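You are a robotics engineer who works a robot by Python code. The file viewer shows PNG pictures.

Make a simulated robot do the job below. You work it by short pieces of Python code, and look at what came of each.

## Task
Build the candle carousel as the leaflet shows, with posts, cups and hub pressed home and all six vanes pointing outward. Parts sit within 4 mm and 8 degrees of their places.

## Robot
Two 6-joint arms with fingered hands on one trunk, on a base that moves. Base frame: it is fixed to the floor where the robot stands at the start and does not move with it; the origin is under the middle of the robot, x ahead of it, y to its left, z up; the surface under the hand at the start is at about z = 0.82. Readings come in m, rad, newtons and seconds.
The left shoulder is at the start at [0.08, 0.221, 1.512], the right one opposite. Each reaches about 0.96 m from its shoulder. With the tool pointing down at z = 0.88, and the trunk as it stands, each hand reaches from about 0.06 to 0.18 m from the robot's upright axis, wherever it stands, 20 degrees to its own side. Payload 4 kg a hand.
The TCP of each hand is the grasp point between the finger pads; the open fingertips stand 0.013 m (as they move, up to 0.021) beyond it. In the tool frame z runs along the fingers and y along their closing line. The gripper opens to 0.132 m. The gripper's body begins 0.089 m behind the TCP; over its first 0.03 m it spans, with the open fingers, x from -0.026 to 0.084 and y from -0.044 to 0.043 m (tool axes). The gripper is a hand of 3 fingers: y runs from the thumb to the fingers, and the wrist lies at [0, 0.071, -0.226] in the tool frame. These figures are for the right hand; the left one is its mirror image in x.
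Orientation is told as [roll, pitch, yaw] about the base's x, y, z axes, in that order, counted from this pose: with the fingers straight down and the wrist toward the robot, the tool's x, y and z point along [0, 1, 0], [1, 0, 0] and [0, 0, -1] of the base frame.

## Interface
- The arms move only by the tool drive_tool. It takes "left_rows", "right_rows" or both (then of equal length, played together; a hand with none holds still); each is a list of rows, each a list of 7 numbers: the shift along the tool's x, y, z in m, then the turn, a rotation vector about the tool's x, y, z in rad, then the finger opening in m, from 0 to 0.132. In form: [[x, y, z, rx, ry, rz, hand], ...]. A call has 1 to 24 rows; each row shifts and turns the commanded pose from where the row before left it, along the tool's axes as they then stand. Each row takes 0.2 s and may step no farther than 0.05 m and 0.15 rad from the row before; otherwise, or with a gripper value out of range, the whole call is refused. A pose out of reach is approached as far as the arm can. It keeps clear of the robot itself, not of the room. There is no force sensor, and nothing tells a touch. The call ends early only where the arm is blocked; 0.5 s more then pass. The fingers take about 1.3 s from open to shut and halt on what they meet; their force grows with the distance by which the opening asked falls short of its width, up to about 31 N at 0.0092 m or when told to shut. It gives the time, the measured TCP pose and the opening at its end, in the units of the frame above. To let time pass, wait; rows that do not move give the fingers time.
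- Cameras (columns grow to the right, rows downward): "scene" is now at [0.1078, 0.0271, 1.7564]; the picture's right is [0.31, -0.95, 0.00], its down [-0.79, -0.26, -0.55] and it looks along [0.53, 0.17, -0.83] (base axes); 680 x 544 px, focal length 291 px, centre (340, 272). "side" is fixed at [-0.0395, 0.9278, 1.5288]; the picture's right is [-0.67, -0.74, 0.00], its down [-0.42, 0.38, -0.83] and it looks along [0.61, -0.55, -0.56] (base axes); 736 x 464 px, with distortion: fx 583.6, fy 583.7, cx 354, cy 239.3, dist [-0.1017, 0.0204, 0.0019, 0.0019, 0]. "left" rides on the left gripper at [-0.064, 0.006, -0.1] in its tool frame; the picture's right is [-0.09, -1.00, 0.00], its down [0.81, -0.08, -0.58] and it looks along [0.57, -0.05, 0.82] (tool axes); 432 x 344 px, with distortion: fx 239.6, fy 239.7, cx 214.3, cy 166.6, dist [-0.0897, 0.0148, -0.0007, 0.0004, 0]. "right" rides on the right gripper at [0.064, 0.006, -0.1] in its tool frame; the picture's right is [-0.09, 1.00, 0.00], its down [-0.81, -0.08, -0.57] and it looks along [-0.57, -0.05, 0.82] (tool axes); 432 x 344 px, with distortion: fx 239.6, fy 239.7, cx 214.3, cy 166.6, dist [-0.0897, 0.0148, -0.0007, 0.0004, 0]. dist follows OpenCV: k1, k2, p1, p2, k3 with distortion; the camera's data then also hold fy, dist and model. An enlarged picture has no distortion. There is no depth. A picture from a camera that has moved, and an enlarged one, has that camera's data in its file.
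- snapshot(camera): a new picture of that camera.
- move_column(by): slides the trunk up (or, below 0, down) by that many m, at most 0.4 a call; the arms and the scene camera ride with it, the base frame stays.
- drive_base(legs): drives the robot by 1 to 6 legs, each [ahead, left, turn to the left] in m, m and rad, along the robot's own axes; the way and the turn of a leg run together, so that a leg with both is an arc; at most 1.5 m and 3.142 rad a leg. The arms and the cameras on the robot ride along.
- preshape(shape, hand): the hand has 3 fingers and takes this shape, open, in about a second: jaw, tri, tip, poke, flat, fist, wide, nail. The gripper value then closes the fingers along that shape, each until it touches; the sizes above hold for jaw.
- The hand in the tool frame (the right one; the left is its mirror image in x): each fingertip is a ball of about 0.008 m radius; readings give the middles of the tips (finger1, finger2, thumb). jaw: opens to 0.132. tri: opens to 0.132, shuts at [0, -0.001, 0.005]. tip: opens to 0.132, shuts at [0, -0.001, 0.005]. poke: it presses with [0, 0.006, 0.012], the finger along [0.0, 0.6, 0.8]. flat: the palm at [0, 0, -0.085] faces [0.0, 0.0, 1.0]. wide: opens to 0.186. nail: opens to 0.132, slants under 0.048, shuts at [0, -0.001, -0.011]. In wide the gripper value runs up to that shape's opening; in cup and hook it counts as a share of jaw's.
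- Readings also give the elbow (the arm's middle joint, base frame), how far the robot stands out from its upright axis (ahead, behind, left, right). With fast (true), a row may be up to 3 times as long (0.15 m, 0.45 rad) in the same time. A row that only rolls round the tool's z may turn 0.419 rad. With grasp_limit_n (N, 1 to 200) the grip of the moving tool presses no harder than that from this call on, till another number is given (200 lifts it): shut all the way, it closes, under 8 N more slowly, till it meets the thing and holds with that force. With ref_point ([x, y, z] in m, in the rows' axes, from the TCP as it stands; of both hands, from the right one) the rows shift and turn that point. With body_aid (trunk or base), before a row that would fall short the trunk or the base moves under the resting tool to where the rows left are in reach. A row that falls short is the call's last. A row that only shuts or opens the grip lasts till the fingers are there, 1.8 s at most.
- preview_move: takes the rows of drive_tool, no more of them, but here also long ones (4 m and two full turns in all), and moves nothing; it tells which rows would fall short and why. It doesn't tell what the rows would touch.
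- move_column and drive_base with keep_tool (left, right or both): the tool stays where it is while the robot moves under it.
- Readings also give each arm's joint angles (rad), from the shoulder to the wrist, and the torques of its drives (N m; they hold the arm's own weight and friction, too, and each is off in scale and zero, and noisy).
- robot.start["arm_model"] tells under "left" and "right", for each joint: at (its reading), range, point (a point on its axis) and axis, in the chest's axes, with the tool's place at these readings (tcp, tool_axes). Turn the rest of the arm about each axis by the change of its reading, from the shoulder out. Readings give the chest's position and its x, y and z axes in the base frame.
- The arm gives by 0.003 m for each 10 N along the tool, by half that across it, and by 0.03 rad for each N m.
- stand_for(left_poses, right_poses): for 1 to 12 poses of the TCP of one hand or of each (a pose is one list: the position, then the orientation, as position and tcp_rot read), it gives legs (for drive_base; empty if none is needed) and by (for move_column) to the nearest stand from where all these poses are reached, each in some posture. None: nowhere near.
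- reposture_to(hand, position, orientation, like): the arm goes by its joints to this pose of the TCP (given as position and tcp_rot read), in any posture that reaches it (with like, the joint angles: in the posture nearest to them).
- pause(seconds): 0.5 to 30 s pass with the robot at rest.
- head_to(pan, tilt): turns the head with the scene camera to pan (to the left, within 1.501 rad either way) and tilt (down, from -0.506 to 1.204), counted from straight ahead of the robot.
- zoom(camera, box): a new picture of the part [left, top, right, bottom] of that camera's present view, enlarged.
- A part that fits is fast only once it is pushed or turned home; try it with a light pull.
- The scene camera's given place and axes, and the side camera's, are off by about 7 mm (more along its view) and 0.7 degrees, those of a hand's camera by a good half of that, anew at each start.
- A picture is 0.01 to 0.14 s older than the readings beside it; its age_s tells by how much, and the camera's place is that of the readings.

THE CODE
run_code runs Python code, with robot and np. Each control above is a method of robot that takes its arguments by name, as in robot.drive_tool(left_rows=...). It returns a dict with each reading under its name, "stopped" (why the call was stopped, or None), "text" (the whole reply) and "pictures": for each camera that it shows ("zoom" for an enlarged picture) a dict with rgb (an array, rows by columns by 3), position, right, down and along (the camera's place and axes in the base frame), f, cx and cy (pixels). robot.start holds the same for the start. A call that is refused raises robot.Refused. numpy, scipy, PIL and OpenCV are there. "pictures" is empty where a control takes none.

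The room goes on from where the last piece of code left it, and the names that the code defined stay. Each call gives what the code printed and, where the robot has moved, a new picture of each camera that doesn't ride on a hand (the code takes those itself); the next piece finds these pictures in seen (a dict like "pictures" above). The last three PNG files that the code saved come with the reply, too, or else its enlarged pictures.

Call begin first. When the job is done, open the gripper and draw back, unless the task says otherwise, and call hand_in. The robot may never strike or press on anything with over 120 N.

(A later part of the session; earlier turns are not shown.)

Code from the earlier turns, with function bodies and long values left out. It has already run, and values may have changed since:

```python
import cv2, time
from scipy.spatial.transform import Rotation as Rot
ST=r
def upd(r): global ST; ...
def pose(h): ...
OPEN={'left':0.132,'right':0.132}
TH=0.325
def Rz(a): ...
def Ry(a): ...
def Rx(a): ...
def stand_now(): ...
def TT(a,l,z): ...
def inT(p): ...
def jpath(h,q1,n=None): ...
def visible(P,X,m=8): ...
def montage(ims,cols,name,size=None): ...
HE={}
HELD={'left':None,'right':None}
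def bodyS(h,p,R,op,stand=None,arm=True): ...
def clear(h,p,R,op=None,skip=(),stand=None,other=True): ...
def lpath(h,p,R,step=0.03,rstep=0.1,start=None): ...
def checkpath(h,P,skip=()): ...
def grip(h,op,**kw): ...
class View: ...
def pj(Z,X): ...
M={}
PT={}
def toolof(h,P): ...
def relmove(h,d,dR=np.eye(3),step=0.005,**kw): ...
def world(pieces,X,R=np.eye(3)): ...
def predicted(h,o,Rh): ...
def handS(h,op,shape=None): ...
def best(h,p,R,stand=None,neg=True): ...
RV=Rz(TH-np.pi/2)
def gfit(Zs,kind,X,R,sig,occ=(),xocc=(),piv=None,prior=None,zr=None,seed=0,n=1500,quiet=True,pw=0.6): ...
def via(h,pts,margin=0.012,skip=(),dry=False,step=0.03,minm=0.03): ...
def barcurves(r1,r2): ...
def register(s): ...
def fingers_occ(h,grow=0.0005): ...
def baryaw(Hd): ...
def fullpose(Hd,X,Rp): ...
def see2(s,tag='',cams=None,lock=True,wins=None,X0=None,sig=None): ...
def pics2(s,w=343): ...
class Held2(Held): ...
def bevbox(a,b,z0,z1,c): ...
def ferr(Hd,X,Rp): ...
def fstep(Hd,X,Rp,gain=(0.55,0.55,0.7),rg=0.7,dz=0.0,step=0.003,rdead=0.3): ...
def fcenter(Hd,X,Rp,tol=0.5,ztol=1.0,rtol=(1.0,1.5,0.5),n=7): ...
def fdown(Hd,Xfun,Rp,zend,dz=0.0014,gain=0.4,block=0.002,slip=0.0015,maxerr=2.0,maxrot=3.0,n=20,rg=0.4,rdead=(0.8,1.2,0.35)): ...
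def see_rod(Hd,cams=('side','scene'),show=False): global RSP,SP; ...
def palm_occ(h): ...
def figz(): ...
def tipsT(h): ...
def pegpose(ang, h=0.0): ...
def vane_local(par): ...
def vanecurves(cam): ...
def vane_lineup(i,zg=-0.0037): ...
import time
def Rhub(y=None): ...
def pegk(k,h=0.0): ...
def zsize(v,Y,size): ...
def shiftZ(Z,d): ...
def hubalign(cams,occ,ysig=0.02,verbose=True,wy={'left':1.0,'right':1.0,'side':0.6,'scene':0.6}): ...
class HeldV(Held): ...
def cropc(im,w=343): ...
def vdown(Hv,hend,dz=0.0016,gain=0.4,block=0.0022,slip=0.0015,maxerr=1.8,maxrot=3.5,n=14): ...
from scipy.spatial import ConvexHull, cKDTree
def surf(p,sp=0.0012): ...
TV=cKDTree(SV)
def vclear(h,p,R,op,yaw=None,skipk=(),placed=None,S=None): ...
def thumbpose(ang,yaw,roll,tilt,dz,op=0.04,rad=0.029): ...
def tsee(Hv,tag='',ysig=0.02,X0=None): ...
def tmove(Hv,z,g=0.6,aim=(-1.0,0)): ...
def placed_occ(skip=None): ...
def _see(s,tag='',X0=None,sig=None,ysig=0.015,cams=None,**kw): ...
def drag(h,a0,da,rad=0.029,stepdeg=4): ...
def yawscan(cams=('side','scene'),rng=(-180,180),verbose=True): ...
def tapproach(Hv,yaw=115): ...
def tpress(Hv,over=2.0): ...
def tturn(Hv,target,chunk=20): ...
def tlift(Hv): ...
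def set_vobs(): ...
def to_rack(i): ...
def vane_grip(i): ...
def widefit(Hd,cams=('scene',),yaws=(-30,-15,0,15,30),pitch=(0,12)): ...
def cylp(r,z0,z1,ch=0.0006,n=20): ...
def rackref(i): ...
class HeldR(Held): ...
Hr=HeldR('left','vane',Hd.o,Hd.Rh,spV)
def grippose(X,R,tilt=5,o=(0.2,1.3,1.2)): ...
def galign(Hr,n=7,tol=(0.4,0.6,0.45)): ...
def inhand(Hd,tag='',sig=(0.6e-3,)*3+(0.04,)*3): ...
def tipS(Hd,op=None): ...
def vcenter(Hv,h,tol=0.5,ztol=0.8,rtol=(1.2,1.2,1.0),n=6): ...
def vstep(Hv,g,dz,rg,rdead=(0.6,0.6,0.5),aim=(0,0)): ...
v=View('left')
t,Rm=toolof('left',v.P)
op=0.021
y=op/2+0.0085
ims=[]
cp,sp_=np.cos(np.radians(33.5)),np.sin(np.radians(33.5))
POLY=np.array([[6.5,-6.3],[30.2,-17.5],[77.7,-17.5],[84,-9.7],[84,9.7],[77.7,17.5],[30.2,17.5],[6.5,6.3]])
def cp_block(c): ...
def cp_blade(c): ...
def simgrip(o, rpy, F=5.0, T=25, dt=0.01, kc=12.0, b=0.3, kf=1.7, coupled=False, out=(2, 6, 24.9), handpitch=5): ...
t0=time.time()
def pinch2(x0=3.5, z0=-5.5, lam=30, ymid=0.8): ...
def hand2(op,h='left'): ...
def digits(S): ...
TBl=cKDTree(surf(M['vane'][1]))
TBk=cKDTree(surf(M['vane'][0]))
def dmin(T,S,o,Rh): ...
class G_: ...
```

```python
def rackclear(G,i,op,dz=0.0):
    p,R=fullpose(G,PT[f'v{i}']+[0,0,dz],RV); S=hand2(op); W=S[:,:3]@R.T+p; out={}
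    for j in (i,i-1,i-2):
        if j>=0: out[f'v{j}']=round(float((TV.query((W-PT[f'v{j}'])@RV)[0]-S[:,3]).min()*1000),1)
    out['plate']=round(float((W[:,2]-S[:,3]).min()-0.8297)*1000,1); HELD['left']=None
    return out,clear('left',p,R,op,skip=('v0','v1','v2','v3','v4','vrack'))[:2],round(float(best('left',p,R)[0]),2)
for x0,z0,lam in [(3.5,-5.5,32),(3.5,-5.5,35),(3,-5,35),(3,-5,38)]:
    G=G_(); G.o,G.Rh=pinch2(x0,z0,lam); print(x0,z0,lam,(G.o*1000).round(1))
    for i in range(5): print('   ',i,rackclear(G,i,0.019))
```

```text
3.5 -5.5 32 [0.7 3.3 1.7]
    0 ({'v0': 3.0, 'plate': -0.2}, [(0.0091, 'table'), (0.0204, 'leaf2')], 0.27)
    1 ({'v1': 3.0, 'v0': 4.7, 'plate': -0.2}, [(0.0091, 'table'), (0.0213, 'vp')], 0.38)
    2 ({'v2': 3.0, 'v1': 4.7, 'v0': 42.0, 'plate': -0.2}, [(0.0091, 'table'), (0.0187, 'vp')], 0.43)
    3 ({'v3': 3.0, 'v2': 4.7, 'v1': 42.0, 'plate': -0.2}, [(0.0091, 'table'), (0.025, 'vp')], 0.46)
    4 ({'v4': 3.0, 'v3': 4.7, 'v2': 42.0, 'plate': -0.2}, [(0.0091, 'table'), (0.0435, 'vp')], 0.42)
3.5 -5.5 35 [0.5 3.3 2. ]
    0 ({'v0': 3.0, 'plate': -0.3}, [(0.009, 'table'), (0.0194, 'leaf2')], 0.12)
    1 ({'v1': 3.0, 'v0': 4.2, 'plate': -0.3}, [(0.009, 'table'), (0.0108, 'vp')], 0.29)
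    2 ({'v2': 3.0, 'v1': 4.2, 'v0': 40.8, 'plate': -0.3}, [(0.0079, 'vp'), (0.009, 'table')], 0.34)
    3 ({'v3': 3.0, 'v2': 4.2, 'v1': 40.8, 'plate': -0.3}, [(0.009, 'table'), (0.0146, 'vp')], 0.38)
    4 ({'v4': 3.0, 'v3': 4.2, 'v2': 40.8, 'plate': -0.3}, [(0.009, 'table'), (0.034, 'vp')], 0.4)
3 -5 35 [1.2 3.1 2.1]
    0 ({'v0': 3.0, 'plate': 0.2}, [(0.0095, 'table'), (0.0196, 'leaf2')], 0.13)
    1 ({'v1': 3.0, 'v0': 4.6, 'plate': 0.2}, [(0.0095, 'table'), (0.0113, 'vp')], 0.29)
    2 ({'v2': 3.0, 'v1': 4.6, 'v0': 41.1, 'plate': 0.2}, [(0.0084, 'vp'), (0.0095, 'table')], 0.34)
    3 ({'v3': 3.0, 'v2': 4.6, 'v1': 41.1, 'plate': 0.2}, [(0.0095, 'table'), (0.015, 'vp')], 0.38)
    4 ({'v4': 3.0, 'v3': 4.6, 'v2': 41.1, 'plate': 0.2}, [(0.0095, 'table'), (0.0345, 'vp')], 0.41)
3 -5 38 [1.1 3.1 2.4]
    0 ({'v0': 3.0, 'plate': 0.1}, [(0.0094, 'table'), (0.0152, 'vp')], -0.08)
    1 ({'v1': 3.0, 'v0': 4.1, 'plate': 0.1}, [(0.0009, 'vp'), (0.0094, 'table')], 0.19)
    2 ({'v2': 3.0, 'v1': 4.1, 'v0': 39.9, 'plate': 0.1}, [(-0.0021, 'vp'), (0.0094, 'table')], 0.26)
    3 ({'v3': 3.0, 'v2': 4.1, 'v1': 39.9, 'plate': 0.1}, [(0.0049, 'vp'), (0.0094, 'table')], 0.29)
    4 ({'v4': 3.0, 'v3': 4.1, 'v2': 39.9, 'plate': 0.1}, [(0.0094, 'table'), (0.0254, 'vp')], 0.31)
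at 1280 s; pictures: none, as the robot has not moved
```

```python
G2=G_(); G2.o,G2.Rh=pinch2(3.5,-4.0,32); print((G2.o*1000).round(1),[rackclear(G2,i,0.018) for i in (0,2,4)])
for hh in (0.008,0.004,0.002,0.0):
    p,R=fullpose(G2,*pegk(3,hh)); print(hh,[(float(a),b) for a,b in vclear('left',p,R,0,placed={4:0,2:0},S=np.vstack([hand2(0.0105),hand2(0.006),hand2(0.018)]))])
def _rsee(s,tag='',X0=None,sig=None,cams=None,**kw):
    h=s.h; X,R=predicted(h,s.o,s.Rh) if X0 is None else X0; fo=fingers_occ(h); po=palm_occ(h); s.hocc=fo+po+world(M['vane'],X,R); Xt=PT[f'v{s.i}']; Zs=[]; s.Zh={}; info=''
    for c in (h,)+tuple(s.cams):
        v=View(c); Zr=[zsize(v,Xt+RV@[0.02,0.02 if s.i else -0.03,-0.01],0.085)]+([zsize(v,Xt+RV@[0,-0.05,-0.01],0.025)] if c==h and s.i<5 else [])
        try: Xc,_=gfit(Zr,'rackref',Xt,RV,(1.3e-3,1.3e-3,0.8e-3,0,0,0),occ=s.hocc,n=700)
        except Exception as e: info+=f' {c}:none'; Xc=Xt; gfit.score=0; gfit.n=[0]
        sh=Xt-Xc; info+=f' {c}:{(inT(sh)*1000).round(1)}/{gfit.score:.2f}/{gfit.n}'
        if gfit.score<0.5:
            if c!=h: continue
            sh=sh*0
        for j,Z in enumerate(Zr): s.Zh[c+str(j)]=shiftZ(Z,sh)
        if c==h:
            t,Rm=toolof(h,v.P); t=t+sh
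            if X0 is None: X,R=t+Rm@s.o,Rm@s.Rh
        for dz,size in (s.spots if c in HE else [((0.035,0,-0.005),0.06)]):
            if visible(v.P,X+R@np.array(dz)): Zs.append(shiftZ(zsize(v,X+R@np.array(dz)-sh,size),sh))
    s.xocc=po; X,R=gfit(Zs,'vane',X,R,sig or s.sig,occ=fo,xocc=po,piv=np.array([0,0,-0.005]),n=1200)
    s.X,s.R,s.Zs,s.t,s.Rm=X,R,Zs,t,Rm; s.o,s.Rh=Rm.T@(X-t),Rm.T@R; s.register(); e,w=s.rel(); print('  ',info)
    print(f'{tag:7s} t={ST["time_s"]} mouth',e.round(1),'rot',w.round(1),'| pinch',*pinchstate(s),'op',ST[h+'_opening'],'sc %.2f'%gfit.score)
HeldR.see=_rsee
def pinchstate(s): 
    m=np.array([6,0.8,4.5])/1000; return (s.Rh.T@(m-s.o)*1000).round(1),np.degrees(Rot.from_matrix(G2.Rh.T@s.Rh).as_rotvec()).round(1)
grip('left',0.018,grasp_limit_n=200); HELD['left']=None
p,R=fullpose(G2,PT['v4']+[0,0,0.03],RV); via('left',[(pose('left')[0]+[0,0,0.02],pose('left')[1]),(p,R)],margin=0.008)
Hr.cams=('side','scene'); Hr.see('over',X0=(PT['v4'],RV),sig=(0.5e-3,)*3+(0.01,)*3); HELD['left']=None
montage(Hr.hpics()+Hr.pics(),4,'a.png')
```

```text
[1.4 2.9 3. ] [({'v0': 2.6, 'plate': 1.4}, [(0.0107, 'table'), (0.0214, 'leaf2')], 0.28), ({'v2': 2.6, 'v1': 6.0, 'v0': 43.2, 'plate': 1.4}, [(0.0107, 'table'), (0.0187, 'vp')], 0.43), ({'v4': 2.6, 'v3': 6.0, 'v2': 43.2, 'plate': 1.4}, [(0.0107, 'table'), (0.0435, 'vp')], 0.42)]
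0.008 [(2.9, 'hub'), (5.2, 2), (5.6, 4)]
0.004 [(0.8, 'hub'), (4.2, 2), (5.2, 4)]
0.002 [(-0.3, 'hub'), (3.4, 2), (5.2, 4)]
0.0 [(-1.1, 'hub'), (2.8, 2), (5.2, 4)]
   leg [0.5953 0.338  0.8834] (0.0192, 'v3#r') 0.675 0.03
   leg [0.5951 0.335  0.8774] (0.0223, 'v3#r') 0.379 0.08
    left:[ 0.  -0.1  0.7]/0.68/[168] side:[ 0.2 -0.4 -0.1]/0.69/[400] scene:[ 1.6 -0.2  0.1]/0.64/[105]
over    t=1283.3 mouth [ 0.5 -0.4  0.2] rot [ 0.4 -0.4  0.5] | pinch [ 2.9  2.3 26.7] [ 0.3 -0.5  0.6] op 0.0166 sc 0.69
at 1283 s; pictures: scene, side, a.png
```

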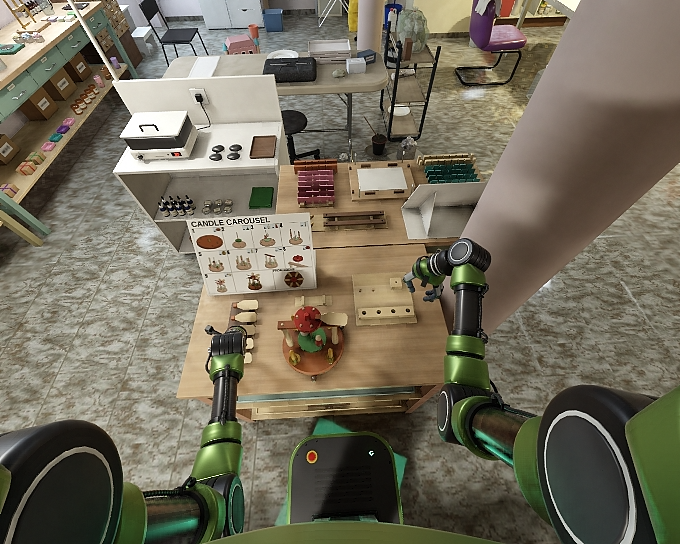

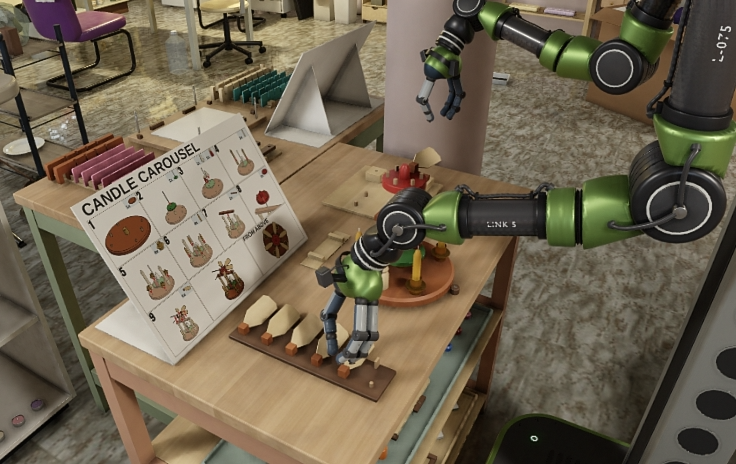

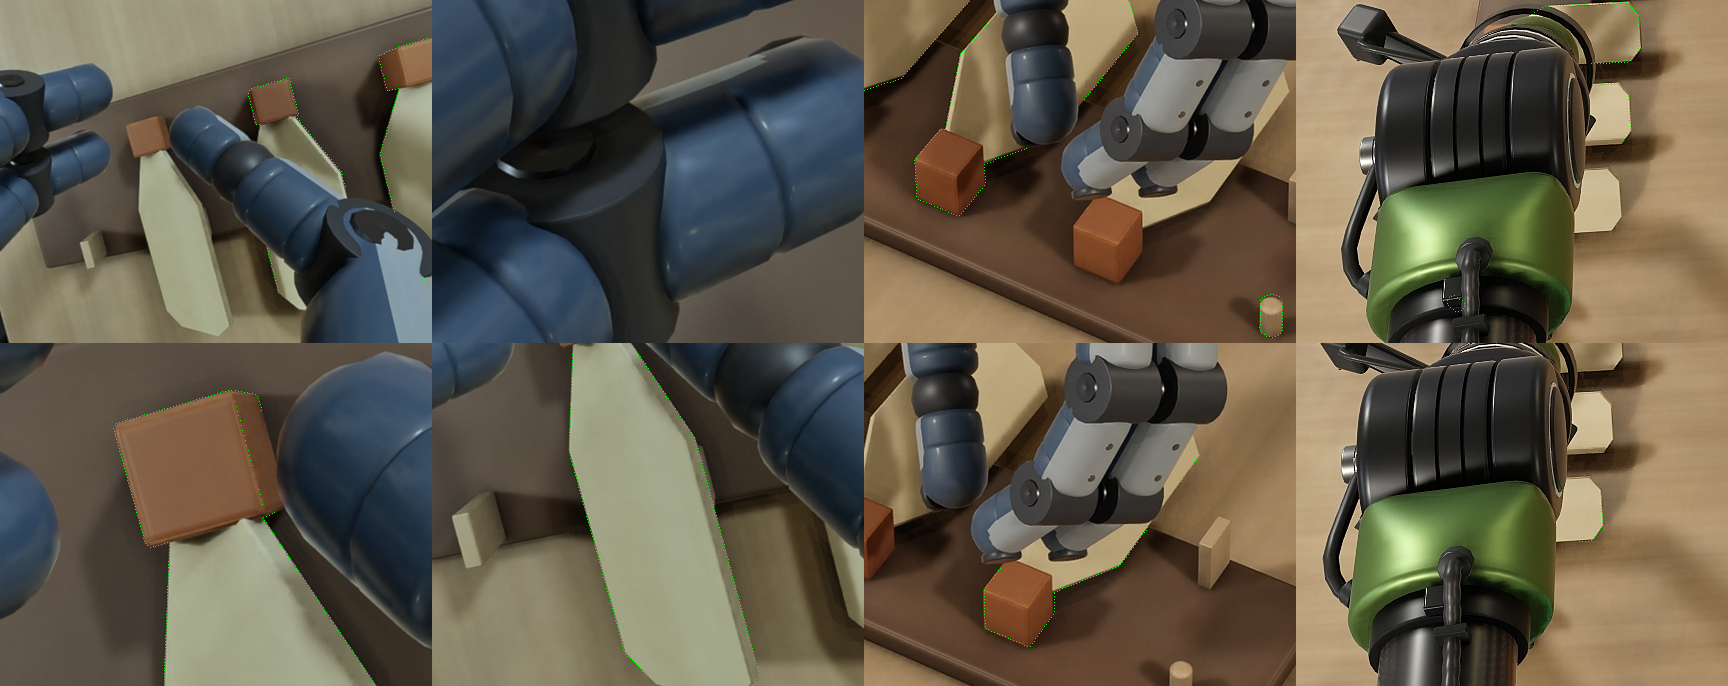

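```python
def galign2(Hr,n=8,tol=(0.5,0.6,0.5)):
    h=Hr.h; tg=np.array([3.5,0,-4.0])
    for k in range(n+1):
        ps,w=pinchstate(Hr); e=ps-tg
        if (np.abs(e)<np.array(tol)).all() and np.abs(w).max()<1.3: return True
        if k==n: break
        p,R=fullpose(G2,Hr.X,Hr.R); wv=Rot.from_matrix(R@Hr.Rm.T).as_rotvec(); dR=Rot.from_rotvec(wv*0.7*(np.abs(w).max()>0.8)).as_matrix()
        d=-e*(0.8 if np.hypot(*e[:2])>2 else 0.55); d[2]=-(e[2]-7) if e[2]>12 else -e[2]*(0.7 if e[2]>2 else 0.55)
        relmove(h,Hr.R@d/1000,dR,step=0.004); Hr.see('align',X0=(Hr.X,Hr.R),sig=(0.4e-3,)*3+(0.008,)*3); HELD[h]=None
    return (np.abs(e)<np.array(tol)*1.5).all()
Hr.cams=('side',); ok=galign2(Hr); print(ok)
montage(Hr.hpics()+Hr.pics(),3,'a.png')
```

```text
left:[-0.  -0.8  0.4]/0.69/[190] side:[ 0.3 -0.5 -0.2]/0.69/[397]
align   t=1285.0 mouth [ 0.3 -0.2 -0. ] rot [ 0.1 -0.4  0.5] | pinch [3.8 0.3 3. ] [-0.1 -0.4  0.6] op 0.0166 sc 0.69
    left:[ 0.5 -0.3  0. ]/0.69/[180] side:[ 0.3 -0.5 -0.2]/0.69/[396]
align   t=1285.8 mouth [ 0.2 -0.2  0.1] rot [ 0.  -0.4  0.4] | pinch [ 3.8 -0.7 -1.9] [-0.1 -0.4  0.6] op 0.0166 sc 0.69
    left:[ 0.3 -0.8  0.5]/0.69/[179] side:[ 0.2 -0.4 -0.1]/0.69/[397]
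align   t=1286.2 mouth [ 0.5 -0.6  0.3] rot [ 0.1 -0.5  0.4] | pinch [ 3.9  0.2 -2.7] [-0.  -0.5  0.5] op 0.0165 sc 0.69
    left:[ 0.2 -0.   0.6]/0.69/[174] side:[ 0.2 -0.4 -0.1]/0.69/[394]
align   t=1286.6 mouth [ 0.5 -0.5  0.3] rot [ 0.2 -0.6  0.5] | pinch [ 3.3  0.1 -3. ] [-0.1 -0.6  0.6] op 0.0167 sc 0.69
    left:[0.1 0.1 0.4]/0.69/[170] side:[ 0.2 -0.4 -0.1]/0.68/[394]
align   t=1287.0 mouth [ 0.5 -0.6  0.3] rot [ 0.3 -0.4  0.5] | pinch [ 3.3  0.1 -3.2] [-0.1 -0.5  0.6] op 0.0167 sc 0.69
    left:[0.3 0.6 0.4]/0.68/[164] side:[ 0.3 -0.6 -0.3]/0.68/[395]
align   t=1287.5 mouth [ 0.4 -0.4 -0. ] rot [ 0.2 -0.3  0.5] | pinch [ 3.3  0.9 -4.1] [-0.2 -0.4  0.6] op 0.0173 sc 0.69
    left:[0.5 0.6 0.2]/0.68/[165] side:[ 0.2 -0.5 -0.2]/0.68/[394]
align   t=1287.8 mouth [ 0.5 -0.3 -0.2] rot [ 0.1 -0.4  0.5] | pinch [ 3.3  1.  -4. ] [-0.2 -0.5  0.6] op 0.0173 sc 0.69
    left:[1.1 0.1 0.8]/0.68/[180] side:[ 0.2 -0.4 -0.1]/0.68/[394]
align   t=1288.6 mouth [ 0.5 -0.2 -0.4] rot [ 0.2 -0.4  0.6] | pinch [ 3.1 -0.2 -3.3] [-0.2 -0.5  0.6] op 0.0177 sc 0.69
True
at 1289 s; pictures: scene, side, a.png
```

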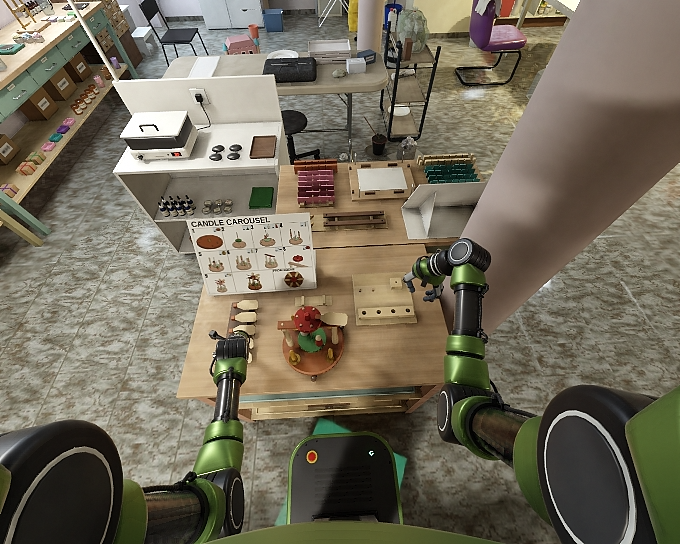

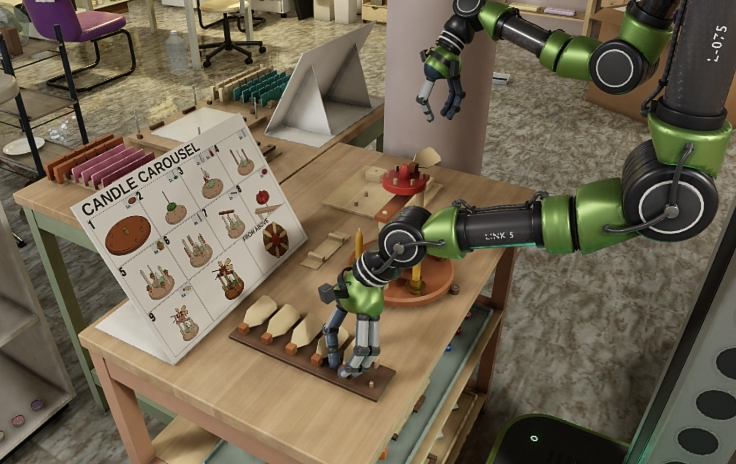

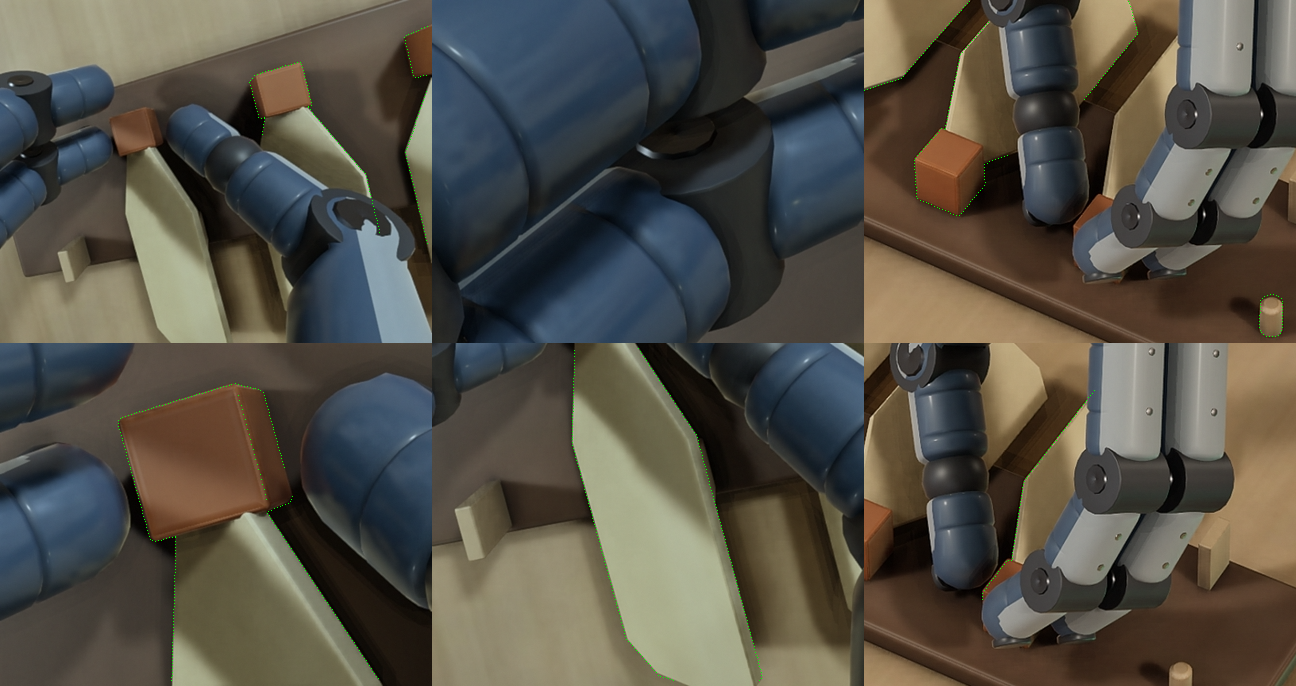

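```python
def inhand(Hd,tag='',sig=(0.6e-3,)*3+(0.04,)*3):
    h=Hd.h; v=View(h); t,Rm=toolof(h,v.P); X,R=t+Rm@Hd.o,Rm@Hd.Rh; Zs=[zsize(v,X+R@np.array(d),s) for d,s in Hd.spots]
    X,R=gfit(Zs,'vane',X,R,sig,occ=fingers_occ(h),piv=(0,0,-0.004),n=1000); Hd.X,Hd.R,Hd.Zs,Hd.t,Hd.Rm=X,R,Zs,t,Rm; Hd.o,Hd.Rh=Rm.T@(X-t),Rm.T@R; Hd.xocc=(); Hd.register()
    ps,w=pinchstate(Hd); print(f'{tag:7s} t={ST["time_s"]} pinch',ps,'roll/pitch/yaw',w,'op',ST[h+'_opening'],'sc %.2f'%gfit.score); return w
def shake(h,d,n=2):
    t,Rm=pose(h); rows=[list(map(float,Rm.T@np.array(d)*s))+[0,0,0,OPEN[h]] for s in (1,-1)*n]; upd(robot.drive_tool(**{h+'_rows':rows}))
inhand(Hr,'open'); grip('left',0.014,grasp_limit_n=5); grip('left',0.004,grasp_limit_n=10); upd(robot.pause(seconds=1.0)); w=inhand(Hr,'closed'); ims=Hr.pics()
if np.abs(w).max()<7 and gfit.score>0.5:
    relmove('left',[0,0,0.005],step=0.002); w=inhand(Hr,'lift'); upd(robot.pause(seconds=1.0)); w=inhand(Hr,'hold'); print(Hr.rel())
montage(ims+Hr.pics(),2,'a.png')
```

```text
open    t=1288.6 pinch [ 3.1 -0.2 -3. ] roll/pitch/yaw [-0.1 -0.7  0.6] op 0.0177 sc 0.69
closed  t=1291.6 pinch [ 3.7  0.6 -3.7] roll/pitch/yaw [ 1.6 -0.6 -1.6] op 0.0096 sc 0.62
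lift    t=1292.5 pinch [ 4.5  1.  -3.8] roll/pitch/yaw [ 7.2 -3.5 -2.6] op 0.0096 sc 0.61
hold    t=1293.5 pinch [ 4.5  0.6 -3.7] roll/pitch/yaw [ 3.5 -2.  -1.9] op 0.0078 sc 0.67
(array([ 0.3174, -0.3108,  2.4342]), array([ 3.6717, -2.014 , -2.0472]))
at 1294 s; pictures: scene, side, a.png
```

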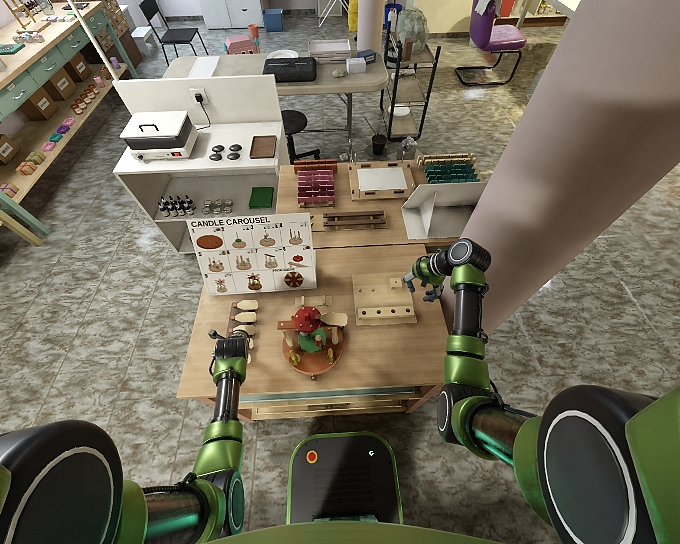

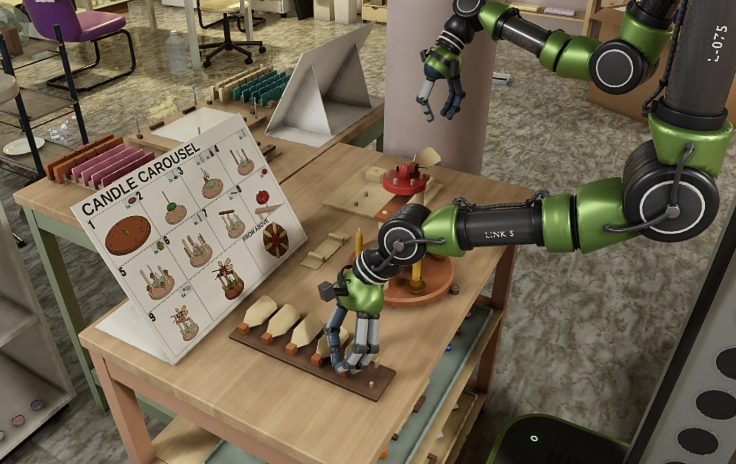

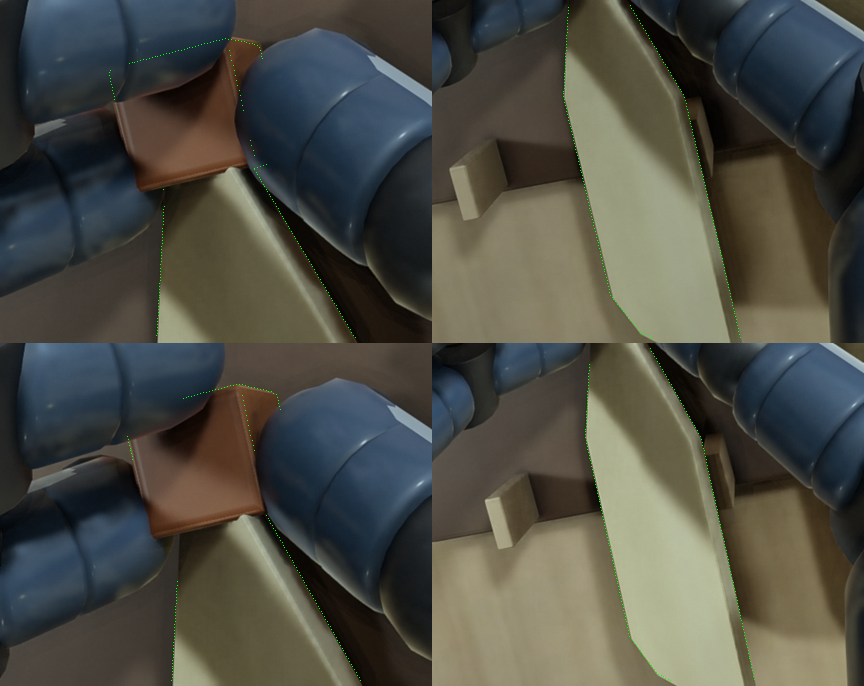

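```python
_D=np.array([[np.cos(a)*np.cos(b),np.sin(a)*np.cos(b),np.sin(b)] for a in np.linspace(0,6.283,10,endpoint=False) for b in np.linspace(-1.3,1.3,5)])
def fingers_occ(h,grow=0.0005):
    t,R=pose(h); op=max(ST[h+'_opening'],0); S=handS(h,op)
    if h=='left' and OPEN[h]<0.006 and op>0.005: S=np.vstack([[q for q in handS(h,0.0105) if q[0]>-0.011],digits(handS(h,0.003))[1]])
    return [(q[:3]+_D*(q[3]+grow)*1.03)@R.T+t for q in S if q[2]>-0.09]
w0=inhand(Hr,'again')
for dz,sh in ((0.004,0),(0.006,0.004),(0.004,0.015),(0,0.025)):
    if dz: relmove('left',[0,0,dz],step=0.002)
    if sh: shake('left',[0,0,sh])
    w=inhand(Hr,'test'); print('      ',Hr.rel()[0].round(1))
    if np.abs(w-w0).max()>6 or gfit.score<0.5: break
montage(Hr.pics(),2,'a.png')
```

```text
again   t=1293.5 pinch [ 4.5  0.7 -3.5] roll/pitch/yaw [ 3.7 -2.1 -1.8] op 0.0078 sc 0.67
test    t=1294.3 pinch [ 4.5  0.6 -3.3] roll/pitch/yaw [ 5.6 -2.8 -2.6] op 0.008 sc 0.67
       [ 0.  -0.8  5.8]
test    t=1296.7 pinch [ 4.5  1.1 -3.2] roll/pitch/yaw [ 6.2  0.1 -2.3] op 0.008 sc 0.64
       [-1.2 -1.5 12.5]
test    t=1298.8 pinch [ 4.5  1.2 -3. ] roll/pitch/yaw [ 6.1  0.2 -2.2] op 0.008 sc 0.65
       [ 0.2 -2.  16.4]
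test    t=1300.2 pinch [ 6.2  0.8 -1.6] roll/pitch/yaw [-0.5  2.7  4.9] op 0.0028 sc 0.41
       [-3.7 -4.1 15.7]
at 1300 s; pictures: scene, side, a.png
```

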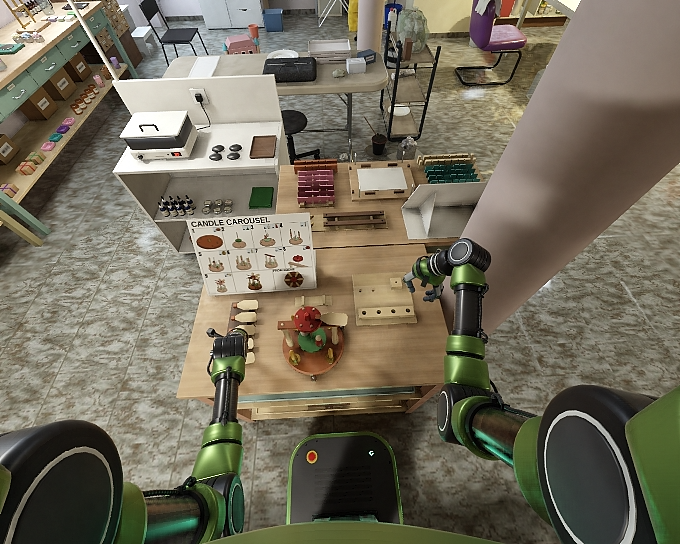

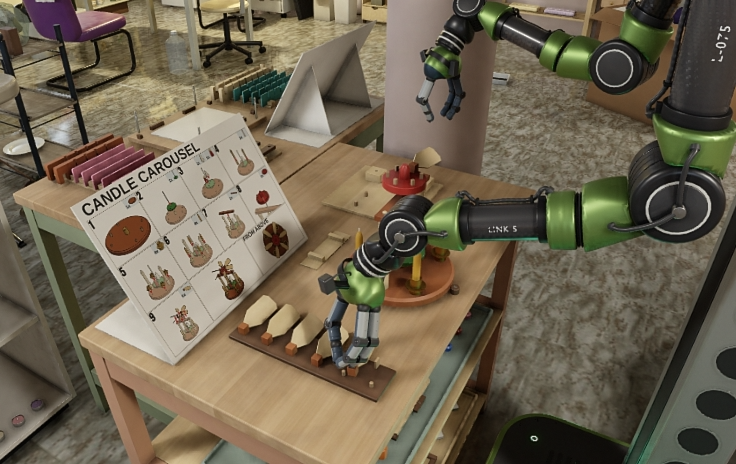

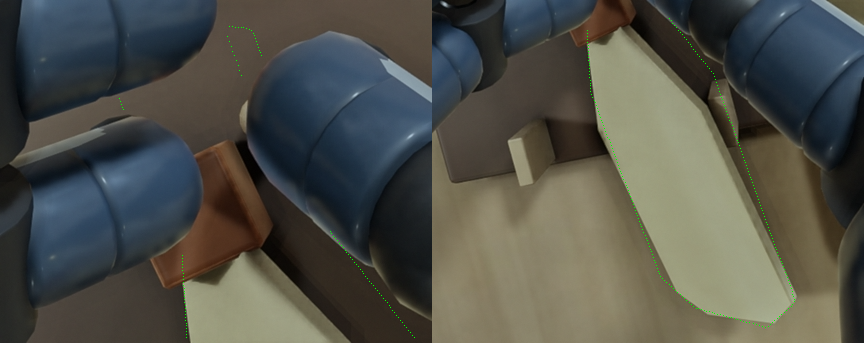

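```python
HELD['left']=None; relmove('left',[0,0,0.02],step=0.005); grip('left',0.03,grasp_limit_n=200)
v=View('side'); v3=View('left'); Xc=PT['v4']+RV@[0.04,0,-0.012]
montage([cropc(zsize(x,Xc,0.06)['rgb']) for x in (v,v3)]+[v3.P['rgb']],3,'a.png')
```

```text
at 1302 s; pictures: scene, side, a.png
```

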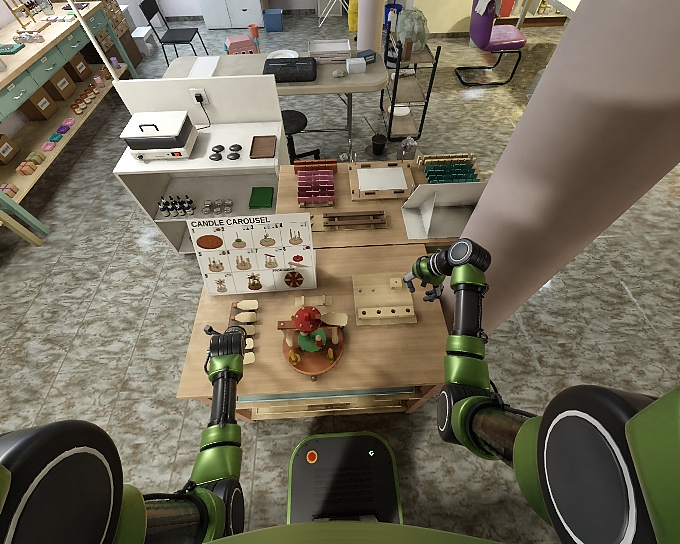

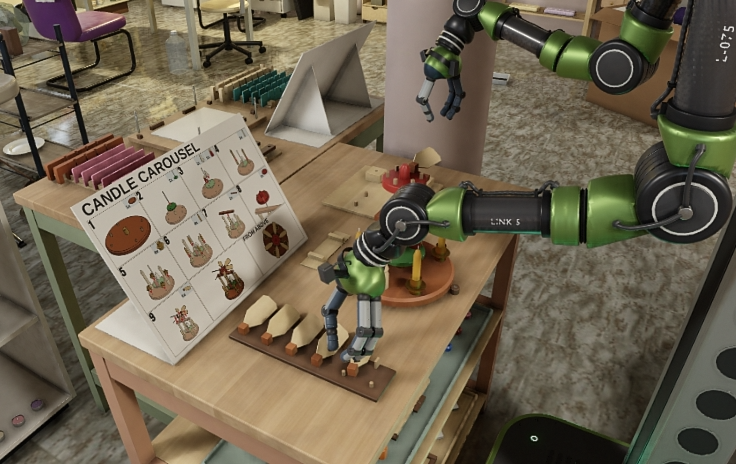

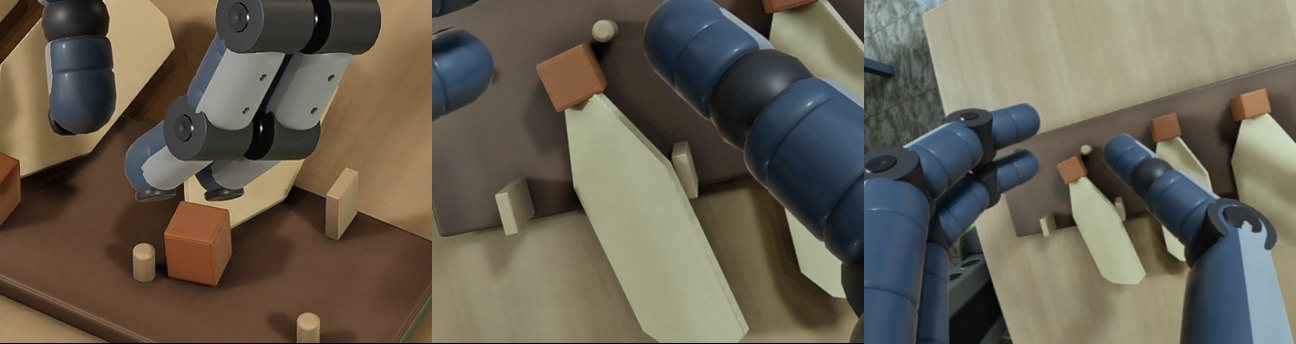

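```python
Hr.sig=(2.5e-3,2.5e-3,1e-3,0.06,0.06,0.08); Hr.cams=('side',); Hr.see('lying',X0=(PT['v4']+RV@[0.010,-0.010,0],RV@Rz(np.radians(8)))); Hr.see('lying',X0=(Hr.X,Hr.R),sig=(1e-3,)*3+(0.03,)*3); HELD['left']=None
Xv4,Rv4=Hr.X.copy(),Hr.R.copy(); montage(Hr.hpics()+Hr.pics(),3,'a.png')
def facegrip(beta,flip=1,xg=0.058,sg=0.0):
    s_=np.array([0,cp,sp_]); n_=np.array([0,-sp_,cp]); b=np.radians(beta); z=-(np.cos(b)*np.array([1,0,0])+np.sin(b)*s_); y=flip*n_; Rt=np.c_[np.cross(y,z),y,z]
    pt=np.array([xg,0,-0.0045])+sg*s_-Rt@[0,-0.0003,0.0047]; G=G_(); G.Rh=Rt.T; G.o=-Rt.T@pt; return G
for flip in (1,-1):
    for beta in (-30,0,30,45,60,90):
        G=facegrip(beta,flip); print(flip,beta,' '.join(f'{a}:{best("right",*fullpose(G,*pegpose(a,0.01)))[0]:.2f}' for a in range(90,391,20)).replace('-9.00','x'))
```

```text
left:[ 0.6 -0.3  0.1]/0.69/[179] side:[ 0.2 -0.4  0.1]/0.70/[451]
lying   t=1302.0 mouth [  9.7 -12.1   0.7] rot [-4.7  2.2 10.3] | pinch [-5.8  7.3 34.4] [-4.9  2.2 10.4] op 0.0275 sc 0.70
    left:[ 0.6 -0.3  0.1]/0.69/[180] side:[ 0.2 -0.3  0.1]/0.70/[451]
lying   t=1302.0 mouth [  9.7 -12.1   0.6] rot [-4.7  2.2 10.2] | pinch [-5.8  7.3 34.4] [-4.8  2.2 10.3] op 0.0275 sc 0.70
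1 -30 90:x 110:x 130:x 150:x 170:0.07 190:-0.06 210:0.50 230:0.73 250:-0.24 270:0.45 290:0.67 310:0.50 330:x 350:x 370:x 390:x
1 0 90:x 110:x 130:x 150:0.03 170:0.01 190:0.46 210:0.67 230:0.61 250:0.47 270:0.52 290:0.57 310:0.22 330:x 350:x 370:x 390:x
1 30 90:x 110:0.14 130:0.07 150:0.05 170:0.43 190:0.54 210:0.50 230:0.59 250:0.47 270:0.46 290:0.37 310:x 330:x 350:x 370:x 390:x
1 45 90:0.25 110:0.10 130:-0.01 150:0.30 170:0.56 190:0.46 210:0.48 230:0.50 250:0.45 270:0.33 290:0.30 310:x 330:x 350:x 370:x 390:x
1 60 90:0.17 110:0.17 130:0.14 150:0.42 170:0.49 190:0.45 210:0.53 230:0.41 250:0.28 270:0.23 290:0.18 310:x 330:x 350:x 370:x 390:x
1 90 90:0.20 110:0.26 130:0.46 150:0.45 170:0.37 190:0.25 210:0.14 230:0.08 250:0.08 270:0.14 290:-0.04 310:0.02 330:x 350:x 370:0.42 390:0.40
-1 -30 90:x 110:x 130:x 150:x 170:x 190:-0.05 210:0.05 230:-0.08 250:0.15 270:-0.17 290:x 310:x 330:x 350:x 370:x 390:x
-1 0 90:x 110:x 130:x 150:0.01 170:0.20 190:0.26 210:-0.03 230:0.44 250:0.06 270:-0.26 290:x 310:x 330:x 350:x 370:x 390:x
-1 30 90:x 110:x 130:-0.09 150:0.41 170:0.50 190:0.04 210:0.61 230:0.22 250:-0.13 270:x 290:x 310:x 330:x 350:x 370:x 390:x
-1 45 90:x 110:0.12 130:0.05 150:0.58 170:0.12 190:0.68 210:0.49 230:0.09 250:-0.23 270:x 290:x 310:x 330:x 350:x 370:x 390:x
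-1 60 90:0.32 110:-0.06 130:0.51 150:0.68 170:0.35 190:0.70 210:0.34 230:-0.04 250:-0.34 270:x 290:x 310:x 330:x 350:x 370:x 390:x
-1 90 90:0.06 110:0.58 130:0.59 150:0.75 170:0.65 190:0.40 210:0.02 230:-0.29 250:x 270:x 290:x 310:x 330:x 350:x 370:x 390:x
at 1302 s; pictures: a.png
```

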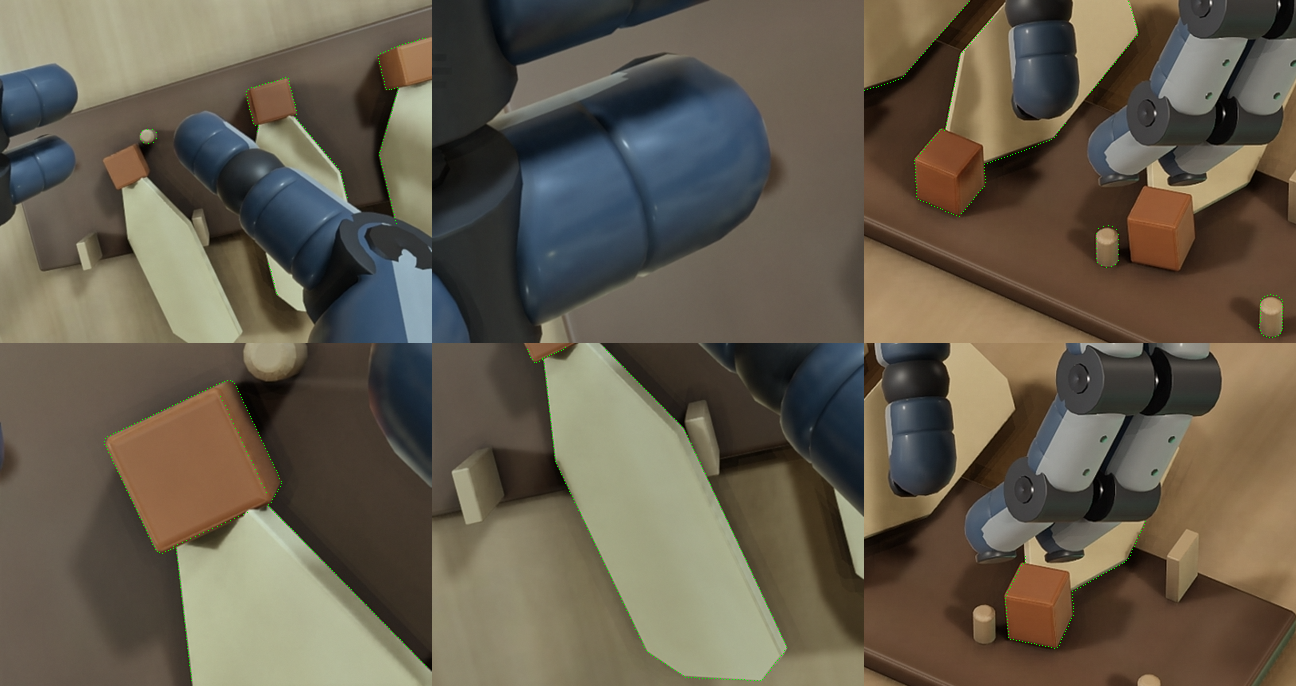

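```python
def clear2(h,p,R,op,skip=(),stand=None):
    old=HELD[h]; HELD[h]=None; c=clear(h,p,R,op,skip=skip,stand=stand,other=False); W=bodyS(h,p,R,op,stand); HELD[h]=old; return c,W
def pairclear(W,V): return float((np.linalg.norm(W[:,None,:3]-V[None,:,:3],axis=2)-W[:,None,3]-V[None,:,3]).min())
GL=G_(); GL.o,GL.Rh=pinch2(1.0,-5.0,3); res=[]; st0=stand_now(); print(st0)
for dzt in (0,-0.08):
  st=(st0[0],st0[1],st0[2],st0[3]+dzt)
  for beta in (30,45,60):
    GR=facegrip(beta)
    for a in (0.58,0.62):
      for l in (0.24,0.29,0.34):
        for z in (0.92,0.95):
          for ph in (180,195,210,225):
            X=TT(a,l,z); R=Rz(TH+np.radians(ph)); pl,Rl=fullpose(GL,X,R); pr,Rr=fullpose(GR,X,R); ml,mr=best('left',pl,Rl,st)[0],best('right',pr,Rr,st)[0]
            if min(ml,mr)<0.1: continue
            cl,W=clear2('left',pl,Rl,0.01,stand=st); cr,V=clear2('right',pr,Rr,0.02,stand=st); pc=pairclear(W,V)
            res.append((round(min(ml,mr,cl[0][0]*12,cr[0][0]*12,pc*20),2),dzt,beta,a,l,z,ph,round(float(ml),2),round(float(mr),2),cl[0],cr[0],round(pc,3)))
res.sort(key=lambda r:-r[0])
for r in res[:10]: print(r)
for r in [r for r in res if r[1]==0][:8]: print(r)
TPeg=cKDTree(np.vstack([surf(cylp(0.003,-0.0152,-0.0060),0.0006)+[0,-0.05*j,0] for j in (0,1)]))
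for x0,z0,lam in [(1,-5,3),(3,-4.5,3),(3.5,-4,3),(3.5,-4,15),(3.5,-3.5,10),(4,-4,10)]:
    G=G_(); G.o,G.Rh=pinch2(x0,z0,lam); o=[]
    for roll in (0,5,10):
        p,R=fullpose(G,Xv4+Rv4@([0,0,z0/1000]-Rx(np.radians(roll))@[0,0,z0/1000]),Rv4@Rx(np.radians(roll))); S=np.vstack([hand2(0.016),hand2(0.0105)]); W=S[:,:3]@R.T+p
        o.append((roll,round(float((TPeg.query((W-PT['v4'])@RV)[0]-S[:,3]).min()*1000),1),round(float((W[:,2]-S[:,3]).min()-0.8297)*1000,1)))
    print(x0,z0,lam,o)
```

```text
(0.1676, 0.0271, 0.333, 1.572)
(np.float64(0.28), 0, 30, 0.58, 0.24, 0.92, 210, 0.35, 0.28, (0.0273, 'vp'), (0.049, 'cup1#0'), 0.035)
(np.float64(0.28), 0, 30, 0.58, 0.24, 0.95, 210, 0.28, 0.37, (0.0274, 'vp'), (0.0315, 'vp'), 0.035)
(np.float64(0.25), 0, 30, 0.62, 0.34, 0.92, 210, 0.25, 0.25, (0.0566, 'v3#f'), (0.0533, 'vrack'), 0.035)
(np.float64(0.24), -0.08, 30, 0.58, 0.29, 0.92, 225, 0.24, 0.31, (0.0726, 'v3#n'), (0.0202, 'vp'), 0.035)
(0.23, 0, 30, 0.58, 0.24, 0.92, 225, 0.41, 0.39, (0.0274, 'vp'), (0.0192, 'vp'), 0.035)
(0.23, 0, 45, 0.58, 0.24, 0.92, 210, 0.35, 0.33, (0.0273, 'vp'), (0.0191, 'vp'), 0.034)
(0.23, -0.08, 30, 0.58, 0.24, 0.92, 225, 0.33, 0.56, (0.0274, 'vp'), (0.0192, 'vp'), 0.035)
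(np.float64(0.22), 0, 30, 0.62, 0.24, 0.92, 210, 0.38, 0.22, (0.0208, 'vp'), (0.02, 'c2#0'), 0.035)
(np.float64(0.21), 0, 60, 0.58, 0.24, 0.92, 195, 0.21, 0.24, (0.0291, 'vp'), (0.0181, 'vp'), 0.034)
(np.float64(0.2), 0, 30, 0.58, 0.29, 0.92, 225, 0.43, 0.2, (0.0726, 'v3#n'), (0.0202, 'vp'), 0.035)
(np.float64(0.28), 0, 30, 0.58, 0.24, 0.92, 210, 0.35, 0.28, (0.0273, 'vp'), (0.049, 'cup1#0'), 0.035)
(np.float64(0.28), 0, 30, 0.58, 0.24, 0.95, 210, 0.28, 0.37, (0.0274, 'vp'), (0.0315, 'vp'), 0.035)
(np.float64(0.25), 0, 30, 0.62, 0.34, 0.92, 210, 0.25, 0.25, (0.0566, 'v3#f'), (0.0533, 'vrack'), 0.035)
(0.23, 0, 30, 0.58, 0.24, 0.92, 225, 0.41, 0.39, (0.0274, 'vp'), (0.0192, 'vp'), 0.035)
(0.23, 0, 45, 0.58, 0.24, 0.92, 210, 0.35, 0.33, (0.0273, 'vp'), (0.0191, 'vp'), 0.034)
(np.float64(0.22), 0, 30, 0.62, 0.24, 0.92, 210, 0.38, 0.22, (0.0208, 'vp'), (0.02, 'c2#0'), 0.035)
(np.float64(0.21), 0, 60, 0.58, 0.24, 0.92, 195, 0.21, 0.24, (0.0291, 'vp'), (0.0181, 'vp'), 0.034)
(np.float64(0.2), 0, 30, 0.58, 0.29, 0.92, 225, 0.43, 0.2, (0.0726, 'v3#n'), (0.0202, 'vp'), 0.035)
1 -5 3 [(0, -1.8, 0.5), (5, -1.4, 2.1), (10, -0.8, 1.2)]
3 -4.5 3 [(0, 0.2, 0.9), (5, 0.6, 2.5), (10, 1.1, 1.6)]
3.5 -4 3 [(0, 0.8, 1.3), (5, 1.2, 2.9), (10, 1.8, 2.1)]
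3.5 -4 15 [(0, 0.8, 1.0), (5, 1.2, 2.6), (10, 1.7, 2.1)]
3.5 -3.5 10 [(0, 0.9, 1.7), (5, 1.4, 3.2), (10, 2.0, 2.6)]
4 -4 10 [(0, 1.3, 1.1), (5, 1.6, 2.7), (10, 2.2, 2.1)]
at 1302 s; pictures: none, as the robot has not moved
```

```python
GR=facegrip(35,1,0.058); XHO=TT(0.59,0.26,0.925); RHO=Rz(TH+np.radians(212))
pr,Rr=fullpose(GR,XHO,RHO); pw=pr-Rr[:,2]*0.06; print(inT(pr),inT(pw),best('right',pr,Rr),best('right',pw,Rr)[0],clear('right',pw,Rr,0.03))
print('left',best('left',*fullpose(GL,XHO,RHO)),'now right q',np.round(ST['right_joint angles'],2))
def gpose(ang,h=0.0,back=0.0): p,R=fullpose(GR,*pegpose(ang,h)); return p-R[:,2]*back,R
for a in (204,234,264):
    for b in (0,0.05,0.09): p,R=gpose(a,0.03,b); m,q=best('right',p,R); print(a,b,inT(p),round(float(m),2),None if q is None else q.round(2))
p,R=gpose(264,0.03,0.09); m,q=best('right',p,R); P=jpath('right',q); print(checkpath('right',P),len(P),[inT(x[0]).round(2) for x in P[::3]])
```

```text
[0.5387 0.2255 0.9222] [0.5122 0.1751 0.9412] (np.float64(0.22753035143254385), array([-1.077 ,  0.0158,  0.    ,  1.2375, -0.4929, -0.7047, -0.006 ])) 0.6450180332699716 [(0.0255, 'vp'), (0.0443, 'c2#0'), (0.0539, 'c2#1')]
left (np.float64(0.3360558268538796), array([ 0.3464, -0.0717,  0.    ,  1.638 ,  0.6424, -1.6711,  1.3744])) now right q [ 0.25  0.16  0.    1.64  0.66 -1.57  1.92]
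204 0 [0.5484 0.0074 1.0787] 0.42 [-0.64 -0.51  0.    2.15 -0.16 -0.98 -0.55]
204 0.05 [ 0.5207 -0.0311  1.0946] 0.31 [-0.54 -0.64  0.    2.26 -0.09 -0.95 -0.67]
204 0.09 [ 0.4986 -0.0619  1.1072] 0.23 [-0.41 -0.75  0.    2.34  0.01 -0.92 -0.82]
234 0 [ 0.5792 -0.0288  1.0787] 0.51 [-0.1  -0.28  0.    1.99  0.52 -1.27 -1.7 ]
234 0.05 [ 0.5745 -0.076   1.0946] 0.39 [ 0.07 -0.3   0.    2.05  0.57 -1.39 -1.83]
234 0.09 [ 0.5707 -0.1138  1.1072] 0.29 [ 0.21 -0.29  0.    2.08  0.61 -1.5  -1.92]
264 0 [ 0.624  -0.0449  1.0787] 0.41 [-0.02  0.11  0.    1.6   0.67 -1.6  -2.2 ]
264 0.05 [ 0.6435 -0.0881  1.0946] 0.32 [ 0.08  0.16  0.    1.57  0.68 -1.69 -2.26]
264 0.09 [ 0.6591 -0.1227  1.1072] 0.26 [ 0.15  0.22  0.    1.54  0.69 -1.75 -2.3 ]
((0.055, 'vp'), np.float64(0.247), np.float64(0.13), 0.1025) 35 [array([ 0.71, -0.3 ,  1.02]), array([ 0.74, -0.31,  1.02]), array([ 0.77, -0.3 ,  1.03]), array([ 0.8 , -0.28,  1.05]), array([ 0.81, -0.26,  1.07]), array([ 0.82, -0.23,  1.09]), array([ 0.81, -0.19,  1.1 ]), array([ 0.79, -0.16,  1.12]), array([ 0.76, -0.14,  1.13]), array([ 0.73, -0.12,  1.13]), array([ 0.69, -0.12,  1.12]), array([ 0.66, -0.13,  1.11])]
at 1302 s; pictures: none, as the robot has not moved
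```

```python
pA,RA=gpose(204,0.04,0.075); m,q=best('right',pA,RA); P=jpath('right',q); P[-1]=(pA,RA); print(checkpath('right',P),[inT(x[0]).round(2) for x in P[::3]])
pM=TT(0.462,0.07,1.03); RM=Rr; pW=pr-Rr[:,2]*0.075; print(best('right',pM,RM)[0],best('right',pW,Rr)[0])
st=(pA,RA)
for p,R in [(pM,RM),(pW,Rr)]:
    print(checkpath('right',lpath('right',p,R,0.008,0.05,start=st))); st=(p,R)
print(ST['right_elbow'],ST['left_elbow'])
```

```text
((0.0221, 'vp'), np.float64(0.213), np.float64(0.08), 0.1025) [array([ 0.71, -0.3 ,  1.02]), array([ 0.71, -0.29,  1.01]), array([ 0.71, -0.27,  1.01]), array([ 0.71, -0.25,  1.01]), array([ 0.7 , -0.23,  1.02]), array([ 0.69, -0.21,  1.03]), array([ 0.68, -0.18,  1.05]), array([ 0.66, -0.15,  1.07]), array([ 0.63, -0.12,  1.08]), array([ 0.59, -0.09,  1.1 ]), array([ 0.55, -0.07,  1.11]), array([ 0.51, -0.06,  1.12])]
0.552789596719534 0.7692753317399996
((0.018, 'vp'), np.float64(0.225), np.float64(0.04), 0.0409)
((0.0256, 'vp'), np.float64(0.553), np.float64(0.03), 0.0386)
[0.4061, -0.1522, 1.2068] [0.1392, 0.2431, 1.1984]
at 1302 s; pictures: none, as the robot has not moved
```

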